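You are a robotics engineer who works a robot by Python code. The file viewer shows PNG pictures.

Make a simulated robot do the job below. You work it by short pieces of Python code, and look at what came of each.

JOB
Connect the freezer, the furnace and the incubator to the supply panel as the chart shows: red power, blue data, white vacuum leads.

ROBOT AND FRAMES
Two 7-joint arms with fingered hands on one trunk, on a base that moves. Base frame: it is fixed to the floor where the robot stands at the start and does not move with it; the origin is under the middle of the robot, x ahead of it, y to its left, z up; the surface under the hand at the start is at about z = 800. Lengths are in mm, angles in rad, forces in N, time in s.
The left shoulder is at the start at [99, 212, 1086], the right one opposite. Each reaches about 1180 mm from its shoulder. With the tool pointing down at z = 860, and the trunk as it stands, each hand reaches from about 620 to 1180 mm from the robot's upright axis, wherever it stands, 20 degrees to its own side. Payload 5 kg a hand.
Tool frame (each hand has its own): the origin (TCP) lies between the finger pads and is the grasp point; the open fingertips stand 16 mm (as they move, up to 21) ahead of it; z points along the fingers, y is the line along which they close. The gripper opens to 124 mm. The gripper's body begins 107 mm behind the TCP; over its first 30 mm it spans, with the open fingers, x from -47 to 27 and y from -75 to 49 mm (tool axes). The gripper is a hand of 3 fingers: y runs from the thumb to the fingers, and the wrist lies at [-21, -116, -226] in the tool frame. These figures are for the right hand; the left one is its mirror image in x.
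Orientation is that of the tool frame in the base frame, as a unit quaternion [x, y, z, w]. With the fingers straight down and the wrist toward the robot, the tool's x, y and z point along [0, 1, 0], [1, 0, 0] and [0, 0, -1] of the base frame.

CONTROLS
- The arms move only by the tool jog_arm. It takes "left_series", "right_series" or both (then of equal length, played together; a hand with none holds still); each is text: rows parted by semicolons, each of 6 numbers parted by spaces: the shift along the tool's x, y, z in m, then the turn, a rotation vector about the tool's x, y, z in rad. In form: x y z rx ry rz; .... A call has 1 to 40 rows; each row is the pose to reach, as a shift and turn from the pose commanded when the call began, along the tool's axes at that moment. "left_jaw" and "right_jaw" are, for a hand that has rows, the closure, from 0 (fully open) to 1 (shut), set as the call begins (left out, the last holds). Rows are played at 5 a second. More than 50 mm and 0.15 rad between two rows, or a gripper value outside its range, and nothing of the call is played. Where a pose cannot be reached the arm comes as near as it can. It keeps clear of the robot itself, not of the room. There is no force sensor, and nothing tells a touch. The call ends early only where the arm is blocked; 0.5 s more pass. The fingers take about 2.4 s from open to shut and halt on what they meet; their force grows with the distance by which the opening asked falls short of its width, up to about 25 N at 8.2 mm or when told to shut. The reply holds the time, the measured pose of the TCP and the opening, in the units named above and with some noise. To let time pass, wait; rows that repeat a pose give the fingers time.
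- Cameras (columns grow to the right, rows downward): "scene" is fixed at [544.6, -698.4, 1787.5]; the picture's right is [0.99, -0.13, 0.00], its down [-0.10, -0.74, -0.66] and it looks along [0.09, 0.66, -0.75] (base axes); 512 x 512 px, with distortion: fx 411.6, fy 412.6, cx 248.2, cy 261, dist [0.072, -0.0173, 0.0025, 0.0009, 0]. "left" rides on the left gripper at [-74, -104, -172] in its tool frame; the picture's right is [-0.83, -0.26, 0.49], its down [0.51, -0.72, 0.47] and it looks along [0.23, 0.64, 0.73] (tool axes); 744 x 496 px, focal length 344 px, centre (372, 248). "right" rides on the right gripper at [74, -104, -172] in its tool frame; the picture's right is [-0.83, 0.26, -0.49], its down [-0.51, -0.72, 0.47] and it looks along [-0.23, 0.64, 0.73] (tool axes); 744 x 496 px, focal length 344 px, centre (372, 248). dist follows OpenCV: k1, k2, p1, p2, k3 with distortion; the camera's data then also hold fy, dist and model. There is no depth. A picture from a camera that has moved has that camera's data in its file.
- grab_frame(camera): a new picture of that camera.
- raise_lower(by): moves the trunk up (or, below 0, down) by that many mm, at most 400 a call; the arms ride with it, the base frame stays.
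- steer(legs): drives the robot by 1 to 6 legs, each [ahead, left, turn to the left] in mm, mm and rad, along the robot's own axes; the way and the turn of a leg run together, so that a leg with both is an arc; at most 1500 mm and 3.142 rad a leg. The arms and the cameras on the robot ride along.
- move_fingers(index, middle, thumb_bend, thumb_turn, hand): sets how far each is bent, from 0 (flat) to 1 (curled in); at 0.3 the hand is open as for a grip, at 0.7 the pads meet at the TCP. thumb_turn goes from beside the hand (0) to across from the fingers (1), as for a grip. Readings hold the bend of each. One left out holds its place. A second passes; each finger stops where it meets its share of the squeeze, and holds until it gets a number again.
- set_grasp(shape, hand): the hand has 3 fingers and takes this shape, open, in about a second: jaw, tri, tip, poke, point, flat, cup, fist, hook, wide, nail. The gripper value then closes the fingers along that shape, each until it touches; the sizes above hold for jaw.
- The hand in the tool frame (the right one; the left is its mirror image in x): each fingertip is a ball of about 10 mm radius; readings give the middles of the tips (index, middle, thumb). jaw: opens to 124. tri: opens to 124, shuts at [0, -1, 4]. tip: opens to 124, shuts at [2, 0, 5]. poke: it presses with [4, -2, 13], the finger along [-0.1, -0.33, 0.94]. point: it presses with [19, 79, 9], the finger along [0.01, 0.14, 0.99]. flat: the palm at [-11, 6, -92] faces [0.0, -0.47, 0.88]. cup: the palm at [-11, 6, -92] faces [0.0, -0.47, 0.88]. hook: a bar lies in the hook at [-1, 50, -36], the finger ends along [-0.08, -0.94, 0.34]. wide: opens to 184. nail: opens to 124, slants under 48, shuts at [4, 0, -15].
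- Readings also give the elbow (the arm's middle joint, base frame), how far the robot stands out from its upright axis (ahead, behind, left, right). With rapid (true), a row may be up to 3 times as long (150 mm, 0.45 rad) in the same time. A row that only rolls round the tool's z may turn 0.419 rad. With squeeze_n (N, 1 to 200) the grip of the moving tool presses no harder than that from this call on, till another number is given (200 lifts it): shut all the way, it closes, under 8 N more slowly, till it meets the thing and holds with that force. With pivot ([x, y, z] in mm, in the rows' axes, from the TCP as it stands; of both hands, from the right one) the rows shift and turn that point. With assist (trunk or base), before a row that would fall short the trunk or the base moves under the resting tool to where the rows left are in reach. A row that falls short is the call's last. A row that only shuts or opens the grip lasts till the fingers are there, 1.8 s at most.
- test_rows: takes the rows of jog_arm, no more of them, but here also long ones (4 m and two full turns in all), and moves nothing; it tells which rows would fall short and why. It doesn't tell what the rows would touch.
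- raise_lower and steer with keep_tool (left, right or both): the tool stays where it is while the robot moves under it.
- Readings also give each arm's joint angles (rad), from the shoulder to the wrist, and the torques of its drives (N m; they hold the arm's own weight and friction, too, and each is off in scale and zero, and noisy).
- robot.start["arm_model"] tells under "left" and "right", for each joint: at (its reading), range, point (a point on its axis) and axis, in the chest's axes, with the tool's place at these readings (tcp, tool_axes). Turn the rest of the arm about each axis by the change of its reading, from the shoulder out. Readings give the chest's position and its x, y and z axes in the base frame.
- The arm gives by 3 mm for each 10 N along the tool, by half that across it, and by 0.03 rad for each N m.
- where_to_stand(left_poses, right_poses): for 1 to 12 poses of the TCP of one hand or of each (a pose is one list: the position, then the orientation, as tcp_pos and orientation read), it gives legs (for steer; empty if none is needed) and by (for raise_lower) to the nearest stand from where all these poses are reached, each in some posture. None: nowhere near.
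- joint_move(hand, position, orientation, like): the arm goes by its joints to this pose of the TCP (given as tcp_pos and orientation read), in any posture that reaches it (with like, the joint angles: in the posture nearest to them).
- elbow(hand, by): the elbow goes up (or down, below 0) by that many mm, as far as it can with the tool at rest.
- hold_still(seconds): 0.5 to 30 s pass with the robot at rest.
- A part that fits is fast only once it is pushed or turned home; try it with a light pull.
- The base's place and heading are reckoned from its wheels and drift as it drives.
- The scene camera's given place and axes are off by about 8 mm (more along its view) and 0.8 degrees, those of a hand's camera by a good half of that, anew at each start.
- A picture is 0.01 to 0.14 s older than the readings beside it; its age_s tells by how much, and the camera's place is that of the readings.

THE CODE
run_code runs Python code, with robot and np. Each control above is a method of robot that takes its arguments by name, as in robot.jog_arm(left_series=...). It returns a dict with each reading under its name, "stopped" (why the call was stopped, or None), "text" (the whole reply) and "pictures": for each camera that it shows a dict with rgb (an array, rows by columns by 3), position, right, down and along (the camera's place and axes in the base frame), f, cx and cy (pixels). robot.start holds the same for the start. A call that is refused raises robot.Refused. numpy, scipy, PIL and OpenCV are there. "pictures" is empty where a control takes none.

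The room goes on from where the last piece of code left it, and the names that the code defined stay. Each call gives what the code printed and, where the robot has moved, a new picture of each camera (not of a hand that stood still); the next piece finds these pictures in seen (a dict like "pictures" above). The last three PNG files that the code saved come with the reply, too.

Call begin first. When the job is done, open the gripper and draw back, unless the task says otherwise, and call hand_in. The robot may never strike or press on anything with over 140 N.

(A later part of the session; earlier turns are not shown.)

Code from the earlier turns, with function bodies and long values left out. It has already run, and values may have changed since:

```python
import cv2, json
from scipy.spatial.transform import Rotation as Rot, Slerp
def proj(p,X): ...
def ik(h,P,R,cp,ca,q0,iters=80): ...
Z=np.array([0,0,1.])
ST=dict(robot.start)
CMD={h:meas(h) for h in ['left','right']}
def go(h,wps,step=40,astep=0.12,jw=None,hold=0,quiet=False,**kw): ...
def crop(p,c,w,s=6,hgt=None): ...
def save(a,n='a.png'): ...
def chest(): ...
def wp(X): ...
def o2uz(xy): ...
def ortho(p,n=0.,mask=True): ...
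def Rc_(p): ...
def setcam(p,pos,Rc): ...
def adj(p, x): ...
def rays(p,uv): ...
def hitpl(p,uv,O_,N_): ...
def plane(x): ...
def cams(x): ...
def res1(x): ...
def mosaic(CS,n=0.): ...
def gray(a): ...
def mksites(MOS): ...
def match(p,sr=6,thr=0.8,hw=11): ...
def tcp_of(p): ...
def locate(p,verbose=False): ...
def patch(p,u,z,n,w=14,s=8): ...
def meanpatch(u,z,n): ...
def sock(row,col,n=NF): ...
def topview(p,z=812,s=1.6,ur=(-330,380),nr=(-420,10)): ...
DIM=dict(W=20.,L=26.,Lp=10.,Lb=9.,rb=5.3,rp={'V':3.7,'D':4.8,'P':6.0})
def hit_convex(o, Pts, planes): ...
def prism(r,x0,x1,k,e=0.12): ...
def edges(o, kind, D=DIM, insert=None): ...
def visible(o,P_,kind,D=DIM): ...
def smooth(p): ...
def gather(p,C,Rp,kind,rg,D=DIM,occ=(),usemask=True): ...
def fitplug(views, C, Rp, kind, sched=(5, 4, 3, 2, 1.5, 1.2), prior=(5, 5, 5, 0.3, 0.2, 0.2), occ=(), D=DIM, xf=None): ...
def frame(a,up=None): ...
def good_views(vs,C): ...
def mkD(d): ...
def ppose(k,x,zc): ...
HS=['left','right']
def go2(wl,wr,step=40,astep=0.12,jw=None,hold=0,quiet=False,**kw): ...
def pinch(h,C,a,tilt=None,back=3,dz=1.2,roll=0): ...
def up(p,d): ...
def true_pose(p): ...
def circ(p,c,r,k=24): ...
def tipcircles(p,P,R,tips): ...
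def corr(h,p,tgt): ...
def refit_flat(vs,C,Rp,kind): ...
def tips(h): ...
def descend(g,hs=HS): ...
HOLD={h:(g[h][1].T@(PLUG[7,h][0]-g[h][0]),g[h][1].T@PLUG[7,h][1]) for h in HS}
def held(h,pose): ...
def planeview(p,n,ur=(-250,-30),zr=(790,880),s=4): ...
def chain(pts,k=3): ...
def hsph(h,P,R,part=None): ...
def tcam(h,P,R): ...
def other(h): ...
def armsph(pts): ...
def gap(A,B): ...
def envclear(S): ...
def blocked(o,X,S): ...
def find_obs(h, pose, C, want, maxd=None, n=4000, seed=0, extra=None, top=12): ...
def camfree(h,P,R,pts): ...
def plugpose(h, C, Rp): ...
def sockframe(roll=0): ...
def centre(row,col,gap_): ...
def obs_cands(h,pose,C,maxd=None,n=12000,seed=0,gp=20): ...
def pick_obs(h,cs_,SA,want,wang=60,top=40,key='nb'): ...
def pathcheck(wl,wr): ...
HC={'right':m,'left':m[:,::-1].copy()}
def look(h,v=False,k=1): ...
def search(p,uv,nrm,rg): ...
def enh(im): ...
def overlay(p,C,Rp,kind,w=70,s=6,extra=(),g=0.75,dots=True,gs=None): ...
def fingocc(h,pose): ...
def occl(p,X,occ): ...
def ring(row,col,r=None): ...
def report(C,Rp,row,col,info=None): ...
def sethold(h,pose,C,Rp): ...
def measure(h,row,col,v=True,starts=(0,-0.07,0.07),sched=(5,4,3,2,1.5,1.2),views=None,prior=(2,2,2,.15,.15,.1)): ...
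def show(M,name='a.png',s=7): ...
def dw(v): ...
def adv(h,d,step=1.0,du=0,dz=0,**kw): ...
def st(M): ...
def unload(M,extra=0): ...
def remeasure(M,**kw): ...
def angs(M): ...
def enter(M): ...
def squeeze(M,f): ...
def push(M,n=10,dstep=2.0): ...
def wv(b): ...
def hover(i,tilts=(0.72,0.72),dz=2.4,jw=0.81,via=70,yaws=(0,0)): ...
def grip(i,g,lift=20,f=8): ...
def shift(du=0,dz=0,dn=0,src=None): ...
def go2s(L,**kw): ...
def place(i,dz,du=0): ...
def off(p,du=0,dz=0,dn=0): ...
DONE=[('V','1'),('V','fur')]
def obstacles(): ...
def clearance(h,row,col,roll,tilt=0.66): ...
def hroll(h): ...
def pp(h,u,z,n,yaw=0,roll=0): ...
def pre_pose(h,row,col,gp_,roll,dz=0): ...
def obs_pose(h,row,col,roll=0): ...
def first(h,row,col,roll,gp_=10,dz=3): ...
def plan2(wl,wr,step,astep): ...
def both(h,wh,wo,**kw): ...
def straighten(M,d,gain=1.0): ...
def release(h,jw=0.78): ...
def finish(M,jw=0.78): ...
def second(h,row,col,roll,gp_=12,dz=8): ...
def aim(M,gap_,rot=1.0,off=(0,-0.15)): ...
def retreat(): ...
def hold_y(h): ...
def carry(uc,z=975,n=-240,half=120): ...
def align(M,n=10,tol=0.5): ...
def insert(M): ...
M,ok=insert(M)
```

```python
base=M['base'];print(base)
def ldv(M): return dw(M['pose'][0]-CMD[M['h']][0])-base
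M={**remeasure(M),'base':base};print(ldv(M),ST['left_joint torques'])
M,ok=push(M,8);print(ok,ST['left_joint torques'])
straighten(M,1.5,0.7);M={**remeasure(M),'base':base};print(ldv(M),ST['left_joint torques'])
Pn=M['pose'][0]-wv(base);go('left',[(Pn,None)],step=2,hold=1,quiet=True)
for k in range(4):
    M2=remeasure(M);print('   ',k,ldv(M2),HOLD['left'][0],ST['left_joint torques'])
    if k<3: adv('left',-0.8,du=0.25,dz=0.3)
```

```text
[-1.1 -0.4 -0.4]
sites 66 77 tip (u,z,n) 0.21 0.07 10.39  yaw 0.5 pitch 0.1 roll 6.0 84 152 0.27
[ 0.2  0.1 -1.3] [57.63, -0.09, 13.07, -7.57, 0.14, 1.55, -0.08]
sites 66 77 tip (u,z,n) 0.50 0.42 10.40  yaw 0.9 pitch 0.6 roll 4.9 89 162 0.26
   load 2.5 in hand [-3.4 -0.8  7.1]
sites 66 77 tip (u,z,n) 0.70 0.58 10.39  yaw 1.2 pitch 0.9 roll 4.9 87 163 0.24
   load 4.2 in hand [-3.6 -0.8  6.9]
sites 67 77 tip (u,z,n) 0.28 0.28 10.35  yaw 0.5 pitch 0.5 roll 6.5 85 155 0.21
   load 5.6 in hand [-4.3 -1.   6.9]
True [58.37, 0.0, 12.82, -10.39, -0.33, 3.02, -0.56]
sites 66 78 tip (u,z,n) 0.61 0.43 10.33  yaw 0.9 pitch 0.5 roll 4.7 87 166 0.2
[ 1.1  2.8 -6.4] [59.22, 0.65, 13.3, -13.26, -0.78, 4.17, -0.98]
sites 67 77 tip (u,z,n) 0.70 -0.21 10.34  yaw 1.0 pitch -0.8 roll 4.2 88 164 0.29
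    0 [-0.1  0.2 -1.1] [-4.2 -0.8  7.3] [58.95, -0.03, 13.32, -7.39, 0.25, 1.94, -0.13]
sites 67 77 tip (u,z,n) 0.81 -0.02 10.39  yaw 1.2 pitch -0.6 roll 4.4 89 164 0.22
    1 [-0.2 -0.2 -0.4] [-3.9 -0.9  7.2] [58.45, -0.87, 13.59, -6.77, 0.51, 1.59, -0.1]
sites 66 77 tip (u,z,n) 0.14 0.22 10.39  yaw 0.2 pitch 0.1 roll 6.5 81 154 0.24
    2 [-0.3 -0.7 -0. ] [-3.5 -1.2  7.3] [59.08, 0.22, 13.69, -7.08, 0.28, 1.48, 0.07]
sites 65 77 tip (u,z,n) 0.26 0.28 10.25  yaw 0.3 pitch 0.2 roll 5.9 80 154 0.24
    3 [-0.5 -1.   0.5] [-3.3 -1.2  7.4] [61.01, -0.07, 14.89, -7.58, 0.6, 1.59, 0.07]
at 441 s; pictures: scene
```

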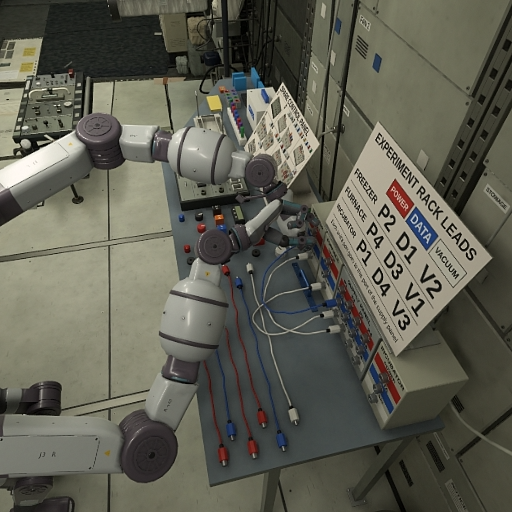

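```python
for k in range(3):
    adv('left',-0.8,du=0.25,dz=0.3);M2=remeasure(M);print('   ',k,ldv(M2),HOLD['left'][0],ST['left_joint torques'])
    if M2['d'][2]<8.3: break
show(M2,'a.png',5)
```

```text
sites 67 78 tip (u,z,n) 0.09 0.16 10.48  yaw -0.1 pitch 0.0 roll 6.3 82 152 0.22
    0 [-1.  -1.2  1.5] [-3.4 -1.1  7.5] [60.16, -0.44, 14.35, -6.32, 0.57, 1.61, 0.05]
sites 66 78 tip (u,z,n) 0.45 0.39 10.28  yaw 0.5 pitch 0.2 roll 4.7 80 163 0.3
    1 [-1.1 -1.6  2. ] [-3.2 -1.1  7.3] [61.17, -0.87, 15.03, -4.87, 1.01, 0.97, 0.4]
sites 66 78 tip (u,z,n) 0.35 0.22 10.34  yaw 0.3 pitch -0.2 roll 4.2 85 160 0.24
    2 [-1.1 -1.8  2.7] [-3.1 -1.3  7.5] [58.93, -1.16, 14.07, -4.03, 0.98, 0.79, 0.36]
at 442 s; pictures: scene, a.png
```

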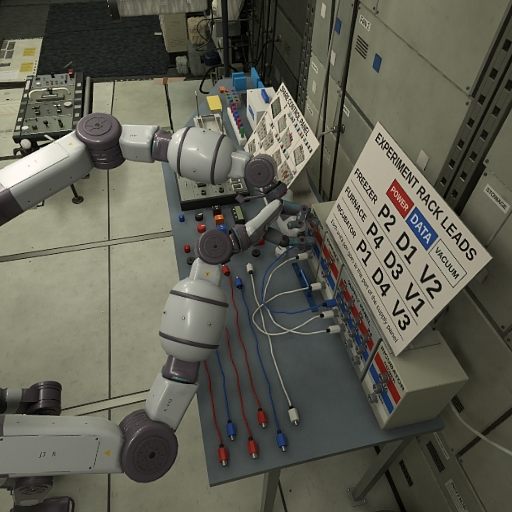

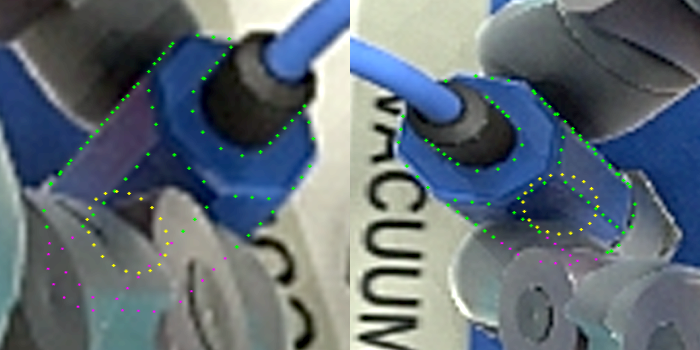

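```python
go('left',[(Pn+wv([0.3,0.3,-0.8]),None)],step=2,quiet=True)
DONE.append(('D','fre'));release('left')
def finish(M,jw=0.78):
    h=M['h'];sg=1 if h=='right' else -1;d0=M['d'][2];base=M['base'];Pn=M['pose'][0]-wv(base)
    go(h,[(Pn,None),(Pn+wv([-1.2*sg,1.4,-4.0]),None)],step=2,hold=1,quiet=True);M2=remeasure(M,starts=(0,0.04,-0.04))
    print('pull: depth %.2f -> %.2f'%(d0,M2['d'][2]),'load',dw(M2['pose'][0]-CMD[h][0])-base)
    go(h,[(Pn+wv([0,0,-0.5]),None)],step=2,quiet=True)
    if M2['d'][2]<d0-0.8: return False
    DONE.append((M['row'],M['col']))
    return release(h,jw)
g=None
if retreat(): g=hover(4,via=90)
```

```text
released [[-2.3, 24.0, 5.2], [0.6, -25.3, 3.6]]
gaps [[36.0, 59.0], [86.0, 109.0]] reach ok
gaps [[63.0, 121.0], [63.0, 121.0]] reach ok
left sites 53 plug [-239.2  809.6 -188.7] shift [-0.9 -0.2  2.4] yaw -4.4 50 94 0.16 [[-2.6, 21.2, 5.1], [0.2, -23.0, 3.3]]
right sites 37 plug [ 227.4  809.6 -190. ] shift [ 0.3 -0.1  0.3] yaw -0.0 42 79 0.16 [[2.0, 21.2, 5.3], [0.4, -23.1, 4.3]]
at 456 s; pictures: scene, right, left, h.png
```

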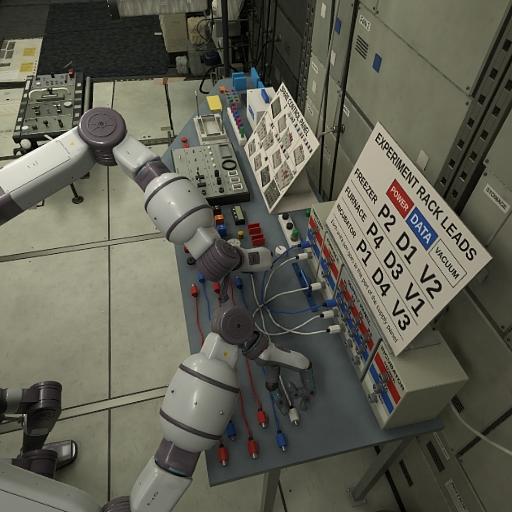

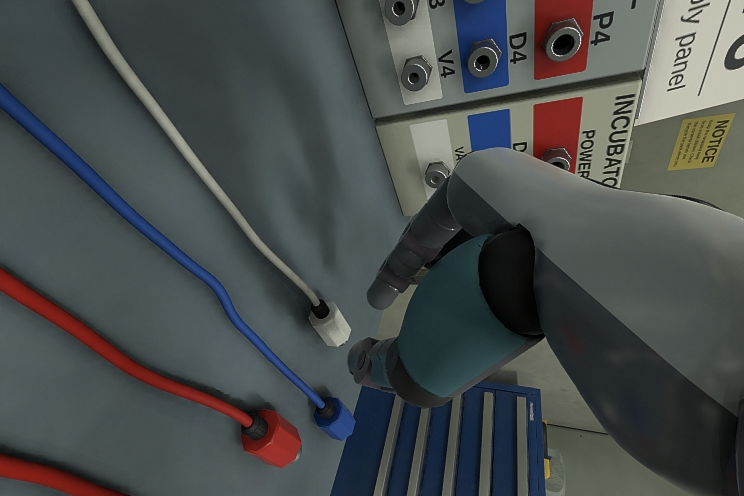

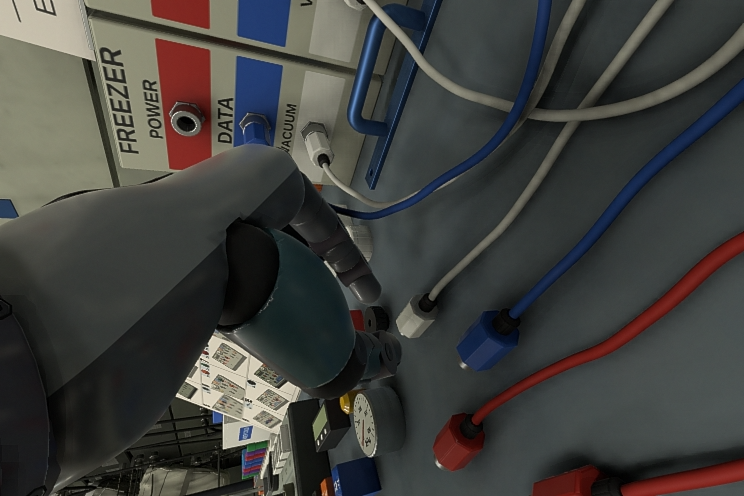

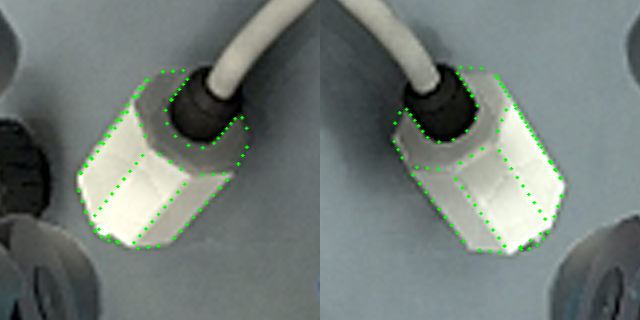

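```python
ob=obs_pose('left','V','3',0.3);S=hsph('right',*ob);w_=wp(S[0]);print('obs low',(w_[:,1]-S[1]).min(),'panel',(-w_[:,2]-S[1]).min())
q,e,m,pts=ik('right',*ob,*chest(),ST['right_joint angles']);print(e,m,wp(pts[3]),wp(pts[5]))
grip(4,g,lift=20)
go2s([shift(1,15,-30),shift(4,45,-85)],step=12,hold=1)
M=None
if carry(130): M=first('left','V','3',0.3)
```

```text
obs low 893.8582752933239 panel 43.70296269158252
5.422477861614057e-13 0.7510106270269088 [ 499.3  842.9 -673.7] [ 283.1  995.2 -318.3]
left n 51 off [-0.9  0.7  0.9] [[-2.6, 21.2, 5.1], [0.2, -23.0, 3.3]]
right n 45 off [ 0.3  1.3 -1. ] [[2.0, 21.2, 5.3], [0.4, -23.1, 4.3]]
left [[-1.9, 16.2, 4.6], [-0.2, -19.2, 3.5]] 13.0
right [[3.5, 17.6, 5.8], [-0.5, -18.6, 3.8]] 12.7
gaps [[40.0, 205.0], [40.0, 211.0], [97.0, 225.0]] reach ok
gaps [[48.0, 131.0], [48.0, 71.0], [52.0, 37.0]] reach ok
sites 7 58 tip (u,z,n) -0.17 4.39 -10.02  yaw 2.3 pitch 2.3 roll 21.8 77 149 0.27
   arm off [-0.7  0.1  0.1] in hand [-1.6 -1.3  7.2] tips [[-1.9, 15.9, 4.9], [-0.2, -19.2, 3.5]]
at 476 s; pictures: scene, right, left, g.png, a.png
```

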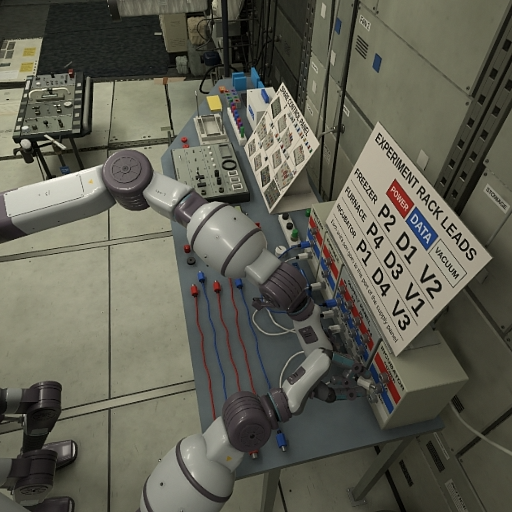

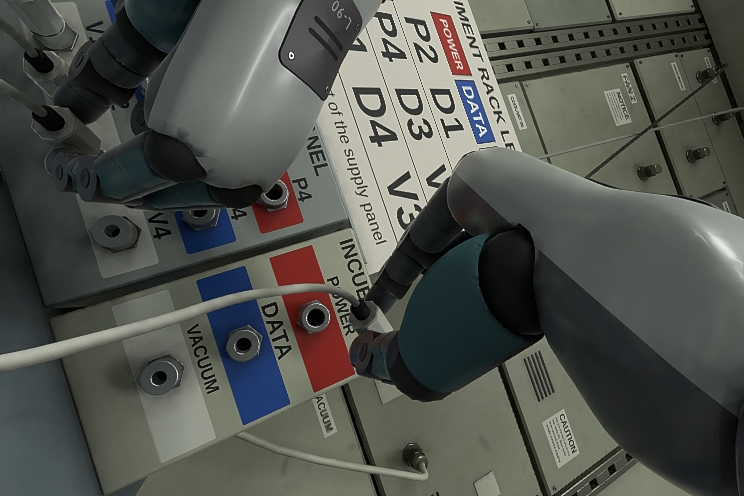

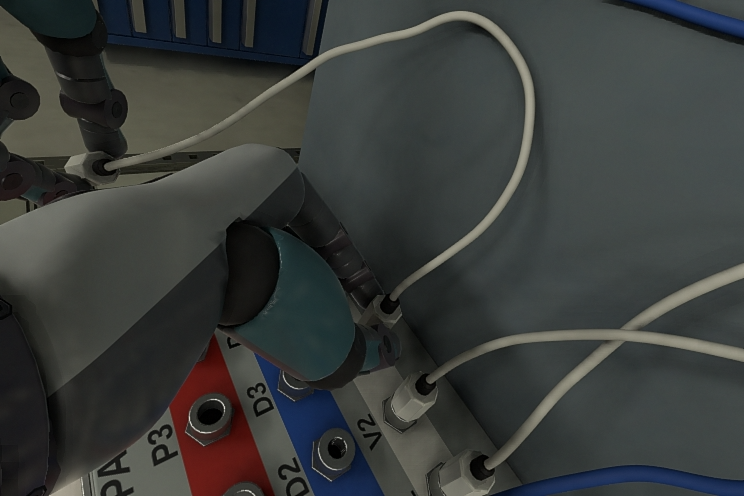

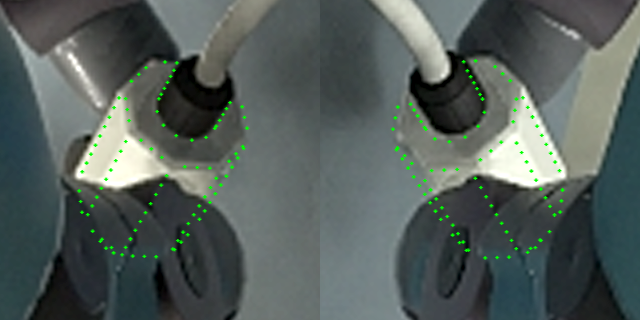

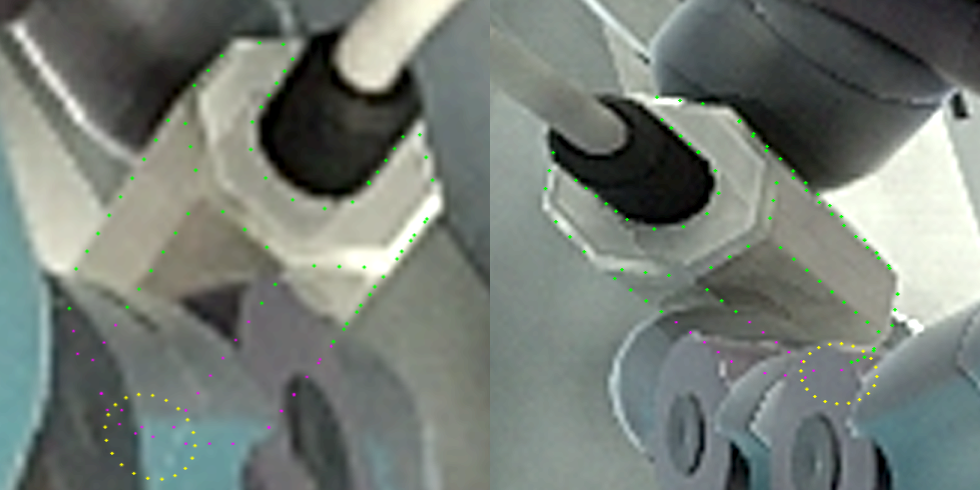

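```python
M,ok=insert(M);print(ok);show(M,'b.png',5)
if ok and finish(M):
    hold_y('right');M=second('right','V','inc',0.0)
```

```text
sites 5 58 tip (u,z,n) 0.13 0.57 -3.53  yaw 0.2 pitch 0.3 roll 23.0 76 152 0.31
sites 4 58 tip (u,z,n) -1.02 0.12 -0.07  yaw 0.3 pitch 0.7 roll 21.6 68 148 0.3
sites 4 58 tip (u,z,n) -0.83 0.10 0.05  yaw 0.2 pitch 0.6 roll 22.4 73 149 0.32
sites 4 59 tip (u,z,n) 0.74 0.17 -1.89  yaw 2.0 pitch 1.6 roll 22.0 61 145 0.33
sites 5 57 tip (u,z,n) -1.04 -0.62 -1.60  yaw -0.3 pitch -0.2 roll 23.6 78 149 0.28
sites 5 57 tip (u,z,n) -1.08 -0.97 -1.32  yaw -0.5 pitch -0.4 roll 23.3 75 148 0.29
sites 4 55 tip (u,z,n) 1.55 -0.47 -2.09  yaw 1.0 pitch 0.1 roll 21.9 68 142 0.23
sites 5 57 tip (u,z,n) -0.15 0.51 -1.60  yaw 1.0 pitch -0.5 roll 21.7 66 142 0.26
sites 6 58 tip (u,z,n) -0.34 0.30 1.81  yaw -0.9 pitch 1.2 roll 25.1 68 148 0.29
   load 0.2 in hand [-1.6 -1.1  7. ]
sites 6 59 tip (u,z,n) -0.41 -0.32 2.27  yaw -0.6 pitch -0.7 roll 25.3 67 149 0.37
   load 0.5 in hand [-2.1 -1.1  6.6]
sites 7 58 tip (u,z,n) -0.10 -0.08 2.74  yaw 0.8 pitch 0.7 roll 25.8 76 151 0.3
   load 1.1 in hand [-2.3 -1.   6.4]
sites 7 59 tip (u,z,n) -0.14 -0.29 4.03  yaw 0.5 pitch 0.5 roll 25.8 74 152 0.28
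   load 1.1 in hand [-2.5 -1.   6.4]
sites 7 59 tip (u,z,n) 0.67 0.42 2.53  yaw 1.5 pitch 2.1 roll 23.4 77 150 0.25
sites 8 59 tip (u,z,n) 0.68 0.45 2.98  yaw 1.3 pitch 1.5 roll 23.2 77 150 0.23
   load 2.5 in hand [-3.7 -0.6  5.3]
sites 8 59 tip (u,z,n) 0.48 0.54 3.48  yaw 0.8 pitch 1.0 roll 22.9 83 151 0.27
   load 3.6 in hand [-4.  -0.6  5. ]
sites 8 59 tip (u,z,n) 0.80 -0.75 6.03  yaw 1.3 pitch 0.3 roll 22.3 74 149 0.3
   load 4.7 in hand [-2.9 -0.2  6.3]
sites 11 59 tip (u,z,n) 0.30 0.23 8.37  yaw 1.1 pitch 1.9 roll 22.7 71 150 0.3
   load 4.1 in hand [-3.  -0.4  6. ]
sites 13 55 tip (u,z,n) 1.08 0.50 9.90  yaw 3.4 pitch 1.4 roll 22.9 72 151 0.27
   load 4.3 in hand [-3.  -0.4  5.7]
sites 13 57 tip (u,z,n) 0.84 0.40 10.10  yaw 2.4 pitch 1.2 roll 23.5 78 147 0.29
   load 4.3 in hand [-3.2 -0.7  5.4]
sites 13 57 tip (u,z,n) 0.82 0.58 9.97  yaw 1.7 pitch 1.2 roll 23.2 74 151 0.29
   load 5.8 in hand [-3.7 -0.7  5. ]
True
sites 9 57 tip (u,z,n) 0.60 0.43 8.38  yaw 1.2 pitch 0.6 roll 23.0 76 148 0.3
pull: depth 9.97 -> 8.38 load [-0.7 -1.4  1.5]
at 499 s; pictures: scene, left, a.png, b.png
```

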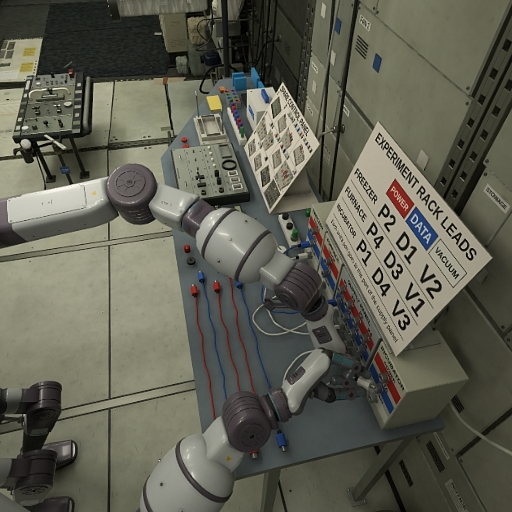

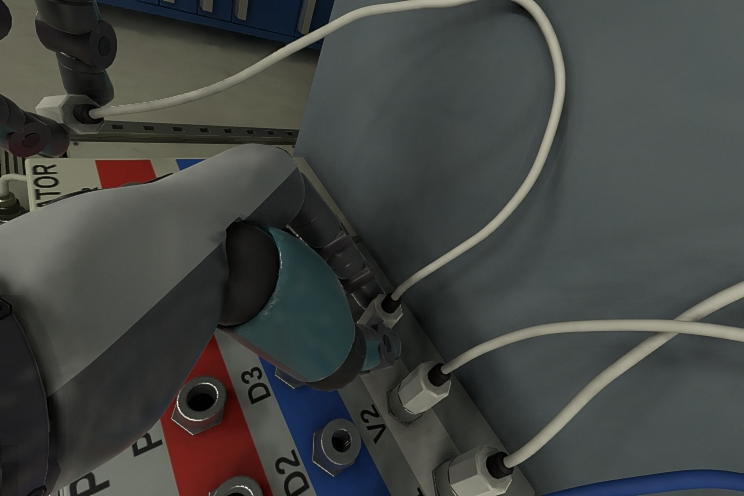

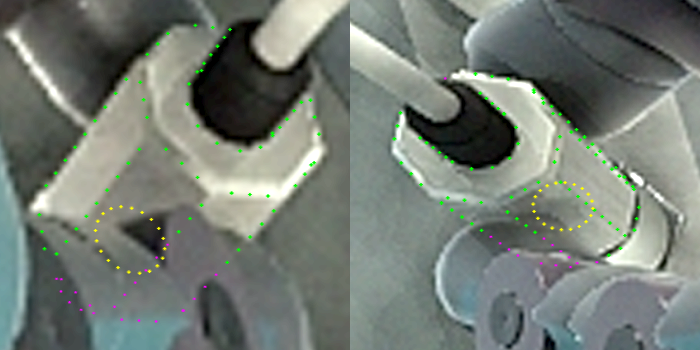

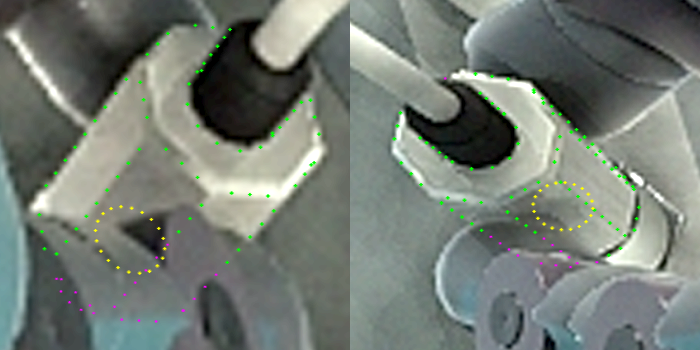

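```python
def plugshift(Ma,pb):
    pa=Ma['V'][other(Ma['h'])];C,Rp=Ma['C'],Ma['Rp'];c=proj(pa,C-Rp[:,0]*13);s=4
    w=int(np.linalg.norm(proj(pa,C-Rp[:,0]*13+Z*8)-proj(pa,C-Rp[:,0]*13-Z*8)))
    A=gray(crop(pa,c,w,s));B=gray(crop(pb,c,w+10,s));r=cv2.matchTemplate(B,A,cv2.TM_CCOEFF_NORMED);j,i=np.unravel_index(r.argmax(),r.shape)
    d=(np.array([i,j])-5*s)/s;e=proj(pa,C-Rp[:,0]*12)-c
    return d@e/(e@e),d,float(r.max()),np.linalg.norm(e)
base=M['base'];M={**remeasure(M),'base':base}
M,ok=push(M,8);print(ok)
straighten(M,1.0,0.5);M={**remeasure(M),'base':base}
Pn=M['pose'][0]-wv(base)
for d in (0,-2,-4,-5):
    go('left',[(Pn+wv([-0.3*d,-0.35*d,d]),None)],step=2,hold=1,quiet=True);M2=remeasure(M);print('   ',d,ldv(M2),plugshift(M,M2['V']['right']))
    if plugshift(M,M2['V']['right'])[0]<-1.2: break
save(np.hstack([overlay(m['V']['right'],M['C'],M['Rp'],'V',70,7,dots=False) for m in (M,M2)]))
```

```text
sites 11 57 tip (u,z,n) 0.54 0.47 10.19  yaw 0.8 pitch 0.8 roll 23.1 74 147 0.28
sites 12 57 tip (u,z,n) 0.66 0.35 10.20  yaw 1.0 pitch 0.7 roll 23.3 75 148 0.24
   load 2.4 in hand [-2.8 -1.2  5.8]
sites 12 57 tip (u,z,n) 0.73 0.36 10.24  yaw 1.1 pitch 0.8 roll 23.6 76 148 0.26
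   load 4.2 in hand [-3.  -1.3  5.7]
True
sites 12 57 tip (u,z,n) 0.72 0.32 10.20  yaw 1.0 pitch 0.7 roll 23.0 81 149 0.27
sites 11 57 tip (u,z,n) 0.60 0.39 10.38  yaw 0.9 pitch 0.9 roll 23.1 76 148 0.25
    0 [-0.1 -0.2 -0.6] (np.float64(0.514655010978656), array([ 1. , -0.2]), 0.9710150361061096, np.float64(1.2093033788081369))
sites 9 57 tip (u,z,n) 0.67 0.47 10.16  yaw 1.1 pitch 0.9 roll 22.9 76 146 0.29
    -2 [-0.5 -1.1  0.7] (np.float64(0.7386468429928922), array([ 1.8, -0.8]), 0.9714221358299255, np.float64(1.2093033788081369))
sites 9 57 tip (u,z,n) 0.68 0.39 10.21  yaw 1.1 pitch 0.7 roll 23.0 80 146 0.29
    -4 [-0.9 -1.7  2.1] (np.float64(0.9626386750071284), array([ 2.5, -1.2]), 0.9608333110809326, np.float64(1.2093033788081369))
sites 9 57 tip (u,z,n) 0.74 0.46 10.08  yaw 1.2 pitch 0.8 roll 22.4 73 146 0.27
    -5 [-1.3 -2.   3. ] (np.float64(0.9626386750071284), array([ 2.5, -1.2]), 0.9639830589294434, np.float64(1.2093033788081369))
at 506 s; pictures: scene, a.png
```

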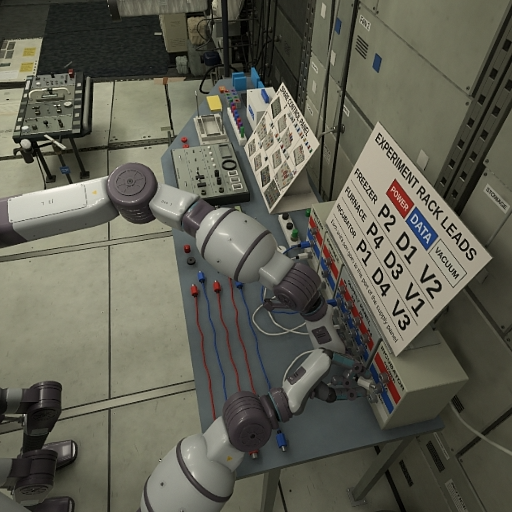

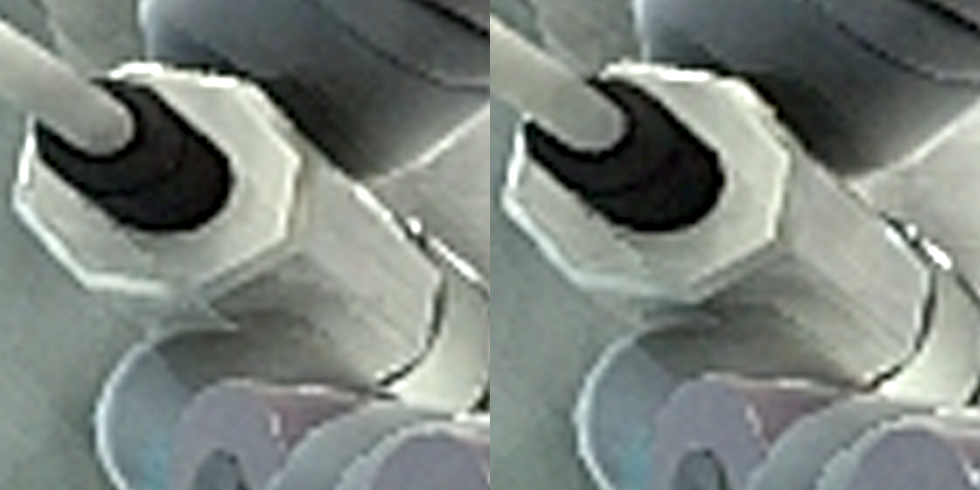

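```python
def measure(h,row,col,v=True,starts=(0,-0.07,0.07),sched=(5,4,3,2,1.5,1.2),prior=(2,2,2,.15,.15,.1),also=None):
    ho=other(h);V={k:look(k) for k in HS};V[h]['mask']=HC[h];pose=tcp_of(V[h]);C0,Rp0=held(h,pose);res=[]
    inits=[(C0,Rp0@Rot.from_rotvec([0,pitch,0]).as_matrix()) for pitch in starts]+(also or [])
    if len(starts)==1: inits+=[(C0+Rp0[:,0]*1.2,Rp0),(C0-Rp0[:,0]*1.2,Rp0)]
    for a,b in inits:
        C,Rp,info=fitplug([V[h],V[ho]],a,b,row,sched=sched,prior=prior,occ=[(),fingocc(h,pose)]);res.append((info['n']-20*info['rms'],C,Rp,info))
    _,C,Rp,info=max(res,key=lambda r:r[0])
    if v: print('s',V[h]['n'],V[ho]['n'],end=' ')
    d=report(C,Rp,row,col,info);sethold(h,pose,C,Rp)
    return dict(h=h,V=V,C=C,Rp=Rp,info=info,d=d,pose=pose,row=row,col=col)
def report(C,Rp,row,col,info=None):
    a=Rp[:,0];tip=C+a*(DIM['L']/2+DIM['Lp']);d=wp(tip)-wp(sock(row,col));aa=wp(C+a)-wp(C)
    print('tip %.1f %.1f %.1f yaw %.1f pitch %.1f'%(*d,np.degrees(aa[0]),np.degrees(aa[1])),*([info['n']] if info else []));return d
def finish(M,jw=0.78):
    h=M['h'];sg=1 if h=='right' else -1;d0=M['d'][2];base=M['base'];Pn=M['pose'][0]-wv(base)
    go(h,[(Pn,None),(Pn+wv([-1.2*sg,1.4,-4.0]),None)],step=2,hold=1,quiet=True);M2=remeasure(M,also=[(M['C'],M['Rp'])])
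    print('pull: depth %.2f -> %.2f'%(d0,M2['d'][2]),'load',dw(M2['pose'][0]-CMD[h][0])-base)
    go(h,[(Pn+wv([0,0,-0.5]),None)],step=2,quiet=True)
    if M2['d'][2]<d0-0.8: show(M2,'c.png',5);return False
    DONE.append((M['row'],M['col']))
    return release(h,jw)
go('left',[(Pn+wv([0,0,-0.5]),None)],step=2,quiet=True)
DONE.append(('V','3'));release('left',0.79)
hold_y('right');M=second('right','V','inc',0.0)
```

```text
released [[-1.6, 22.8, 5.0], [1.0, -24.7, 4.0]]
gaps [[51.0, 59.0], [99.0, 91.0], [54.0, 74.0], [46.0, 40.0]] reach ok
s 27 82 tip -2.8 12.9 -12.0 yaw -2.8 pitch 10.5 75
   arm off [-1.1  0.3  0.1] in hand [1.2 0.4 8.2] tips [[2.6, 16.6, 5.9], [-0.1, -18.4, 3.5]]
at 522 s; pictures: scene, right, left, a.png
```

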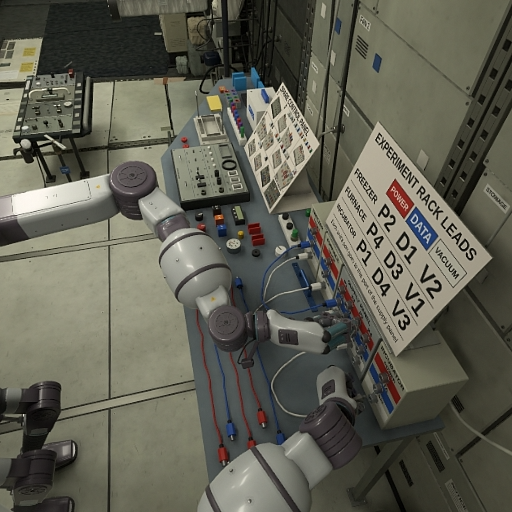

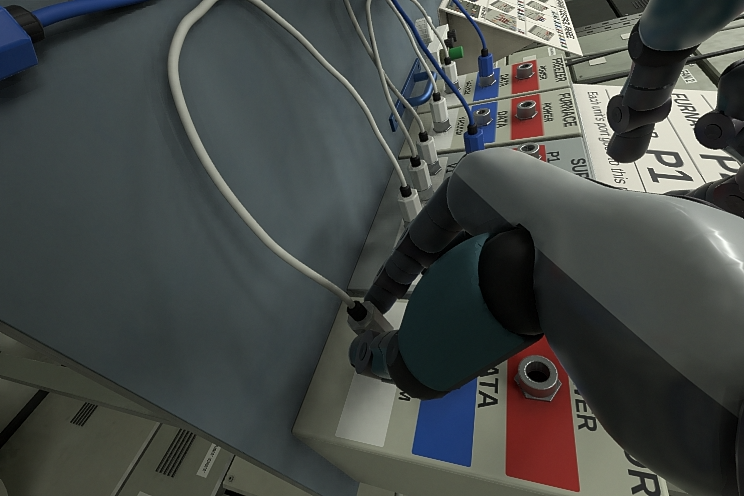

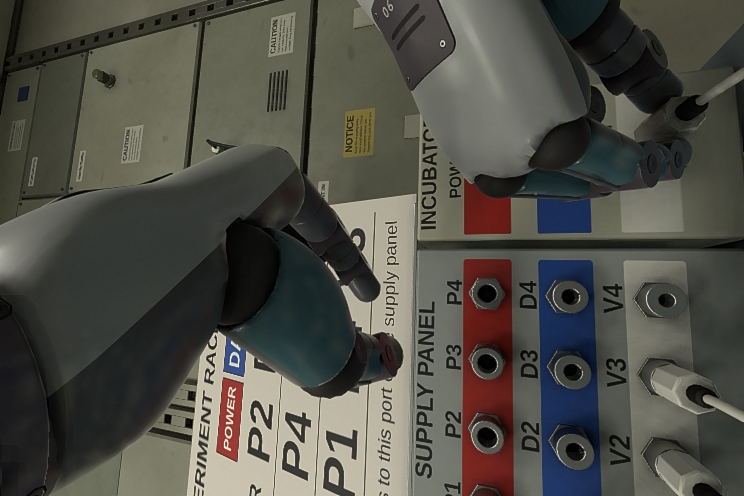

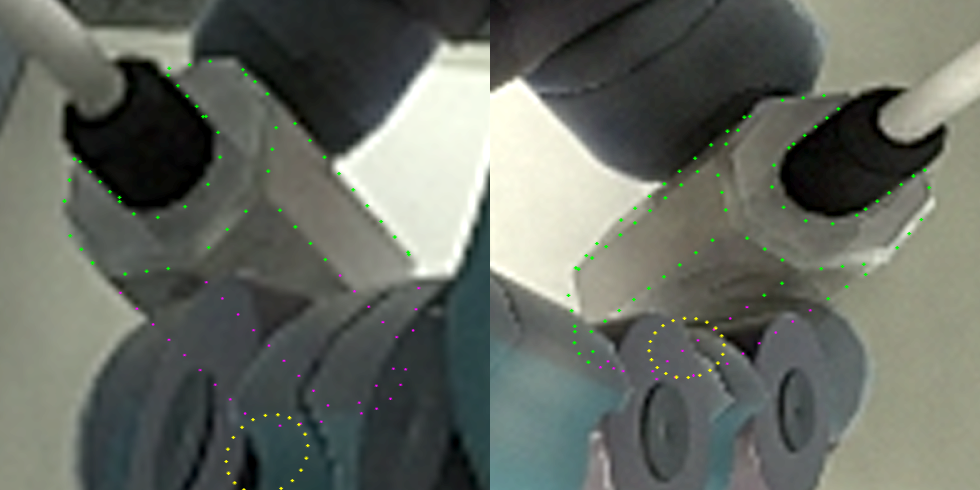

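```python
def final_clear(M):
    h=M['h'];OB=obstacles();keep=np.linalg.norm(wp(OB[0])[:,:2]-wp(sock(M['row'],M['col']))[:2],axis=1)>5;OB=(OB[0][keep],OB[1][keep])
    c=[gap(hsph(h,*aim(M,g_)),OB) for g_ in (3,-5,-13)];S=hsph(h,*aim(M,-13));pn=(-wp(S[0])[:,2]-S[1]).min()
    print('final clearance',np.round(c,1),'panel',round(pn,1));return min(min(c),pn)
ok=False
if final_clear(M)>2: M,ok=insert(M)
print(ok)
g=None
if ok and finish(M) and retreat(): g=hover(5,via=90)
```

```text
final clearance [20.1 12.7  5.4] panel 11.4
s 54 79 tip 0.3 0.6 -4.1 yaw 0.7 pitch 1.0 71
s 56 79 tip -0.4 0.1 -1.5 yaw 1.0 pitch 0.7 73
s 57 79 tip 0.1 -0.0 1.0 yaw -0.3 pitch 2.6 68
   load 1.1 in hand [1.5 0.2 7.6]
s 58 79 tip 0.2 -0.2 1.8 yaw 1.9 pitch 0.8 73
   load 1.0 in hand [2.2 0.3 7.3]
s 56 80 tip 0.2 -0.1 2.4 yaw -0.2 pitch 1.0 73
   load 1.5 in hand [2.3 0.2 7. ]
s 56 80 tip 0.3 -0.1 2.6 yaw 1.0 pitch -0.1 75
   load 2.4 in hand [2.5 0.5 6.8]
s 53 80 tip -0.1 0.2 4.1 yaw -0.3 pitch 1.3 75
   load 2.5 in hand [2.2 0.9 6.7]
s 53 80 tip 0.2 -0.1 4.2 yaw -1.2 pitch 0.7 80
s 53 80 tip 0.3 -0.1 5.2 yaw -0.3 pitch 1.4 76
   load 3.1 in hand [2.6 0.5 6.6]
s 54 80 tip 0.4 -0.2 5.5 yaw 0.3 pitch 0.0 78
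   load 4.2 in hand [3.1 0.6 6.5]
s 54 80 tip 0.2 0.0 6.4 yaw -0.6 pitch 0.8 77
   load 5.0 in hand [3.3 0.8 6.2]
s 53 80 tip -0.4 -0.0 10.1 yaw -1.5 pitch 1.0 79
   load 4.3 in hand [2.5 0.9 6.7]
s 54 80 tip -0.7 0.5 10.6 yaw -1.2 pitch 1.2 84
   load 5.6 in hand [2.6 1.  6.4]
True
s 55 80 tip 0.3 -0.3 9.9 yaw -0.6 pitch -0.6 73
pull: depth 10.57 -> 9.88 load [ 0.8 -1.8  1.8]
released [[2.3, 24.2, 5.0], [-0.3, -24.6, 3.4]]
gaps [[41.0, 59.0], [93.0, 109.0]] reach ok
gaps [[62.0, 164.0], [62.0, 164.0]] reach ok
left sites 57 plug [-191.4  809.6 -234.7] shift [-1.2 -0.2  0.4] yaw -0.8 54 94 0.26 [[-1.8, 21.6, 5.0], [-0.3, -22.1, 3.6]]
right sites 58 plug [ 274.5  809.6 -234. ] shift [-0.6 -0.2  0.3] yaw -0.6 45 81 0.17 [[2.2, 21.3, 6.4], [-0.2, -23.3, 3.6]]
at 550 s; pictures: scene, right, left, a.png, h.png
```

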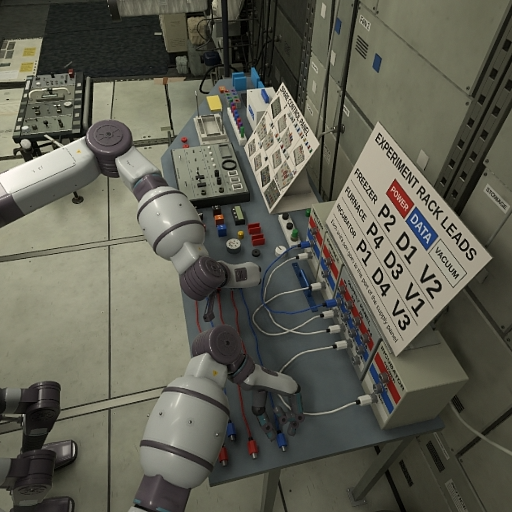

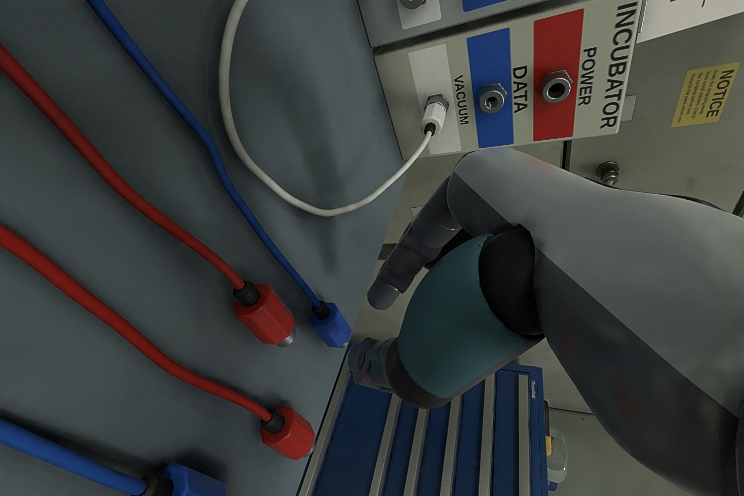

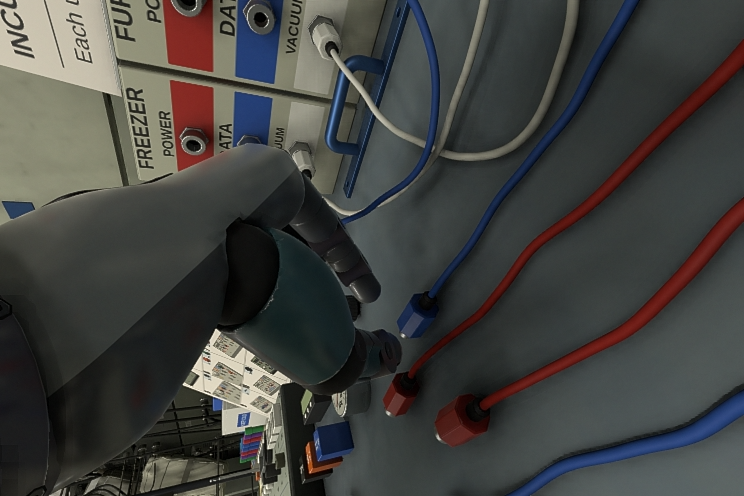

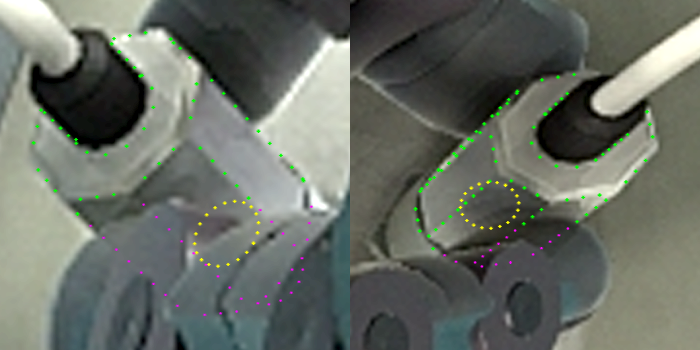

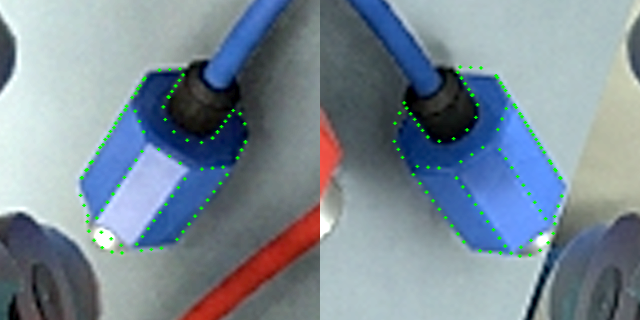

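```python
def push(M,n=12,dstep=2.0):
    h=M['h'];base=M['base'];cnt=0
    for i in range(n):
        a=np.abs(angs(M)).max();load=-(dw(M['pose'][0]-CMD[h][0])-base)[2]
        if M['info']['n']<35 or a>9 or np.abs(M['d'][:2]).max()>1.6 or load>11: print('halt',a,load);return M,False
        last=M['d'][2];prev=[(M['C'],M['Rp'])];straighten(M,(dstep if last<9.5 else 1.5) if a<2.5 else 0.7,0.7);M={**remeasure(M,also=prev),'base':base}
        load=-(dw(M['pose'][0]-CMD[h][0])-base)[2];print('   load %.1f'%load)
        cnt=cnt+1 if M['d'][2]>9.6 else 0
        if cnt>=2 and M['d'][2]-last<0.5 and load>5.8 and a<2.5: return M,True
    return M,False
print([clearance('left','D','4',x) for x in (-0.3,-0.15,0,0.15,0.3)])
grip(5,g,lift=25)
go2s([shift(2,30,-25)],step=12,hold=1)
M=None
if carry(150): M=first('left','D','4',0.0)
```

```text
[np.float64(7.8), np.float64(10.4), np.float64(12.9), np.float64(15.2), np.float64(16.7)]
left n 58 off [ 0.7  1.1 -0.6] [[-1.8, 21.6, 5.0], [0.8, -21.7, 3.7]]
right n 54 off [-0.2  0.8 -0.3] [[2.7, 20.5, 4.6], [-0.2, -23.3, 3.6]]
left [[-3.5, 15.7, 5.3], [1.2, -18.8, 4.0]] 10.1
right [[1.7, 16.7, 5.7], [1.0, -19.3, 3.2]] 14.0
gaps [[38.0, 189.0], [38.0, 196.0], [96.0, 218.0]] reach ok
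gaps [[65.0, 133.0], [46.0, 73.0], [50.0, 39.0]] reach ok
s 21 55 tip -0.5 2.7 -10.4 yaw 3.1 pitch 1.8 81
   arm off [-1.  -1.8  0.4] in hand [-0.6 -1.5  7.7] tips [[-2.4, 16.0, 6.8], [2.1, -19.4, 4.5]]
at 568 s; pictures: scene, right, left, g.png, a.png
```

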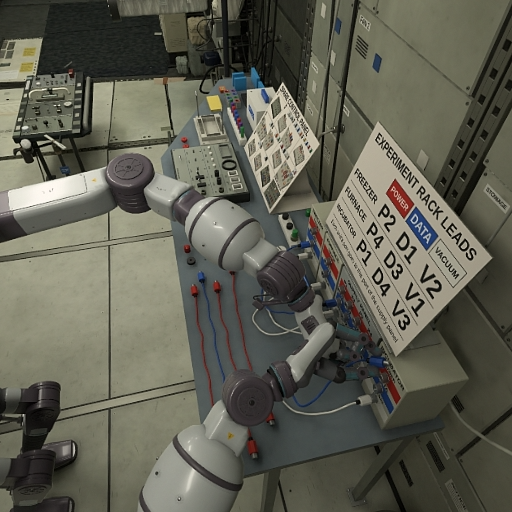

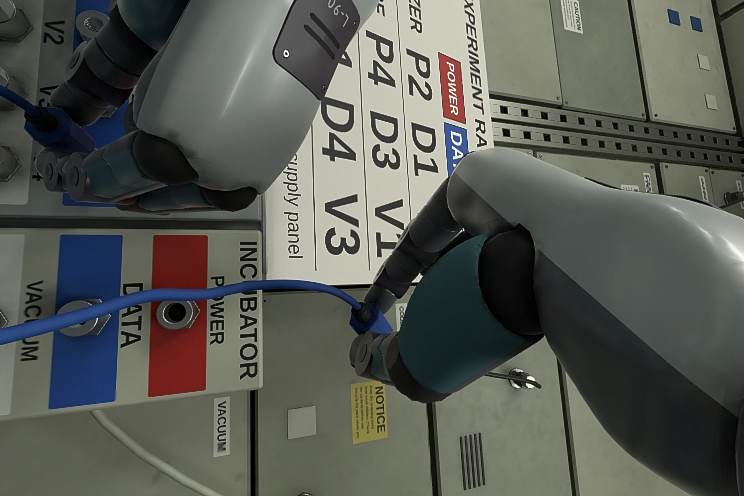

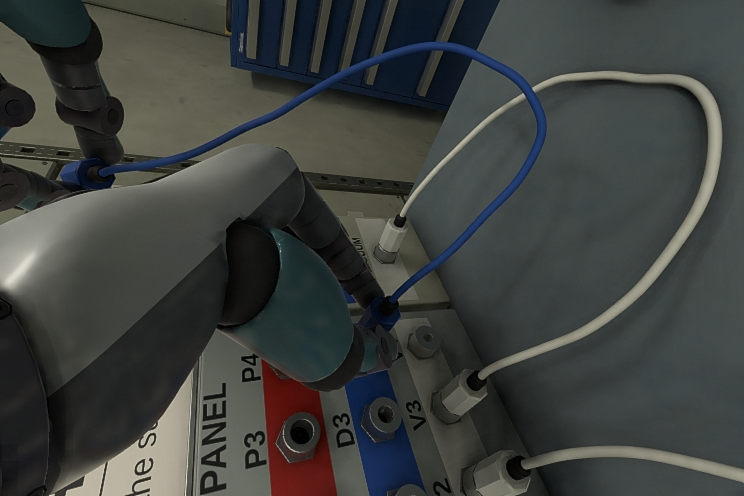

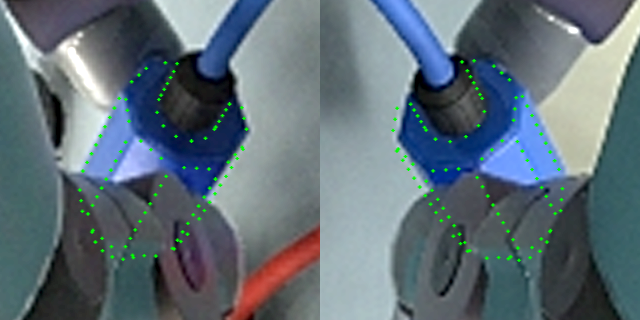

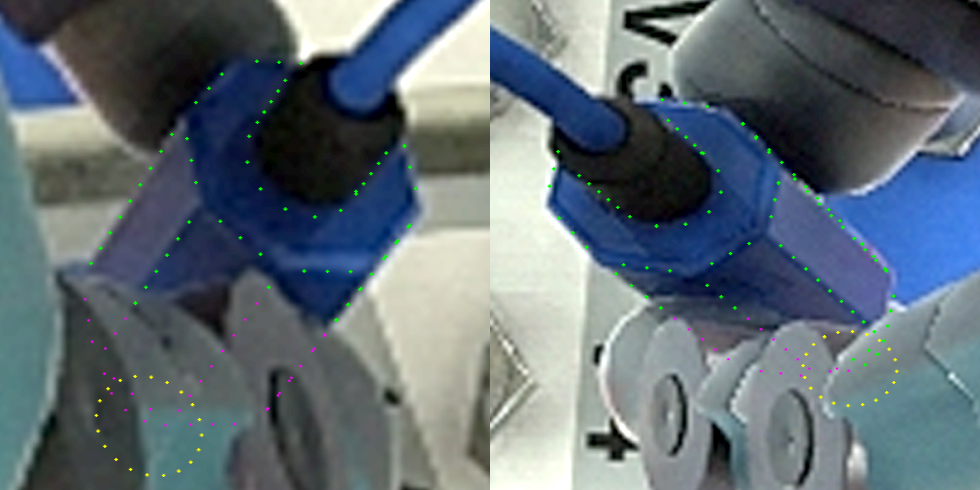

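```python
ok=False
if final_clear(M)>2: M,ok=insert(M)
print(ok)
if ok:
    show(M,'b.png',4)
    if finish(M): hold_y('right');M=second('right','D','inc',0.0)
```

```text
final clearance [27.4 20.9 13.5] panel 15.5
s 22 57 tip 0.1 0.5 -2.6 yaw -0.6 pitch 1.0 80
s 22 57 tip 0.4 0.4 -1.9 yaw -0.4 pitch 0.7 84
s 20 54 tip -0.5 -1.1 -0.3 yaw -1.4 pitch 1.9 69
s 21 59 tip -1.3 0.4 -3.1 yaw -1.8 pitch 0.8 82
s 21 60 tip -0.9 0.1 -1.0 yaw -1.9 pitch 1.0 84
s 22 58 tip 0.4 0.2 -1.5 yaw -1.3 pitch 1.1 78
s 23 60 tip -0.0 -0.4 0.9 yaw -1.5 pitch -0.3 84
   load 0.8 in hand [-1.5 -1.6  7.2]
s 24 59 tip -0.0 0.1 2.8 yaw -2.1 pitch 1.1 76
   load 0.6 in hand [-1.4 -1.   7.6]
s 25 59 tip -0.3 -0.3 2.9 yaw -1.3 pitch 0.4 79
   load 1.4 in hand [-1.7 -1.2  7.1]
s 25 58 tip -0.2 0.4 3.1 yaw -0.4 pitch 2.0 76
s 26 61 tip 0.1 0.2 3.7 yaw -0.1 pitch 0.2 82
   load 2.5
s 25 60 tip -0.1 0.6 5.0 yaw 0.0 pitch 1.9 83
   load 3.0
s 27 61 tip 0.1 0.4 5.5 yaw -0.4 pitch 0.6 85
   load 4.0
s 26 60 tip 0.0 0.3 6.0 yaw -0.1 pitch 2.4 81
   load 5.6
s 29 61 tip 0.5 0.5 8.9 yaw 0.2 pitch 1.8 78
   load 4.5
s 29 62 tip 0.4 0.4 10.2 yaw 0.3 pitch 1.3 83
   load 5.1
s 30 62 tip 0.4 0.3 10.5 yaw 0.5 pitch 0.3 92
   load 6.1
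True
s 30 61 tip 0.3 0.1 10.2 yaw 0.3 pitch -0.8 86
pull: depth 10.46 -> 10.18 load [-0.8 -1.7  1.7]
released [[-1.5, 23.2, 4.9], [0.2, -23.6, 4.2]]
gaps [[44.0, 59.0], [84.0, 93.0], [54.0, 74.0], [46.0, 41.0]] reach ok
s 38 66 tip -3.0 10.5 -10.8 yaw -2.4 pitch 7.1 59
   arm off [-1.4 -0.3  0.1] in hand [-0.1  0.1  9.1] tips [[3.5, 17.0, 5.9], [1.1, -19.0, 3.2]]
at 604 s; pictures: scene, right, left, b.png, a.png
```

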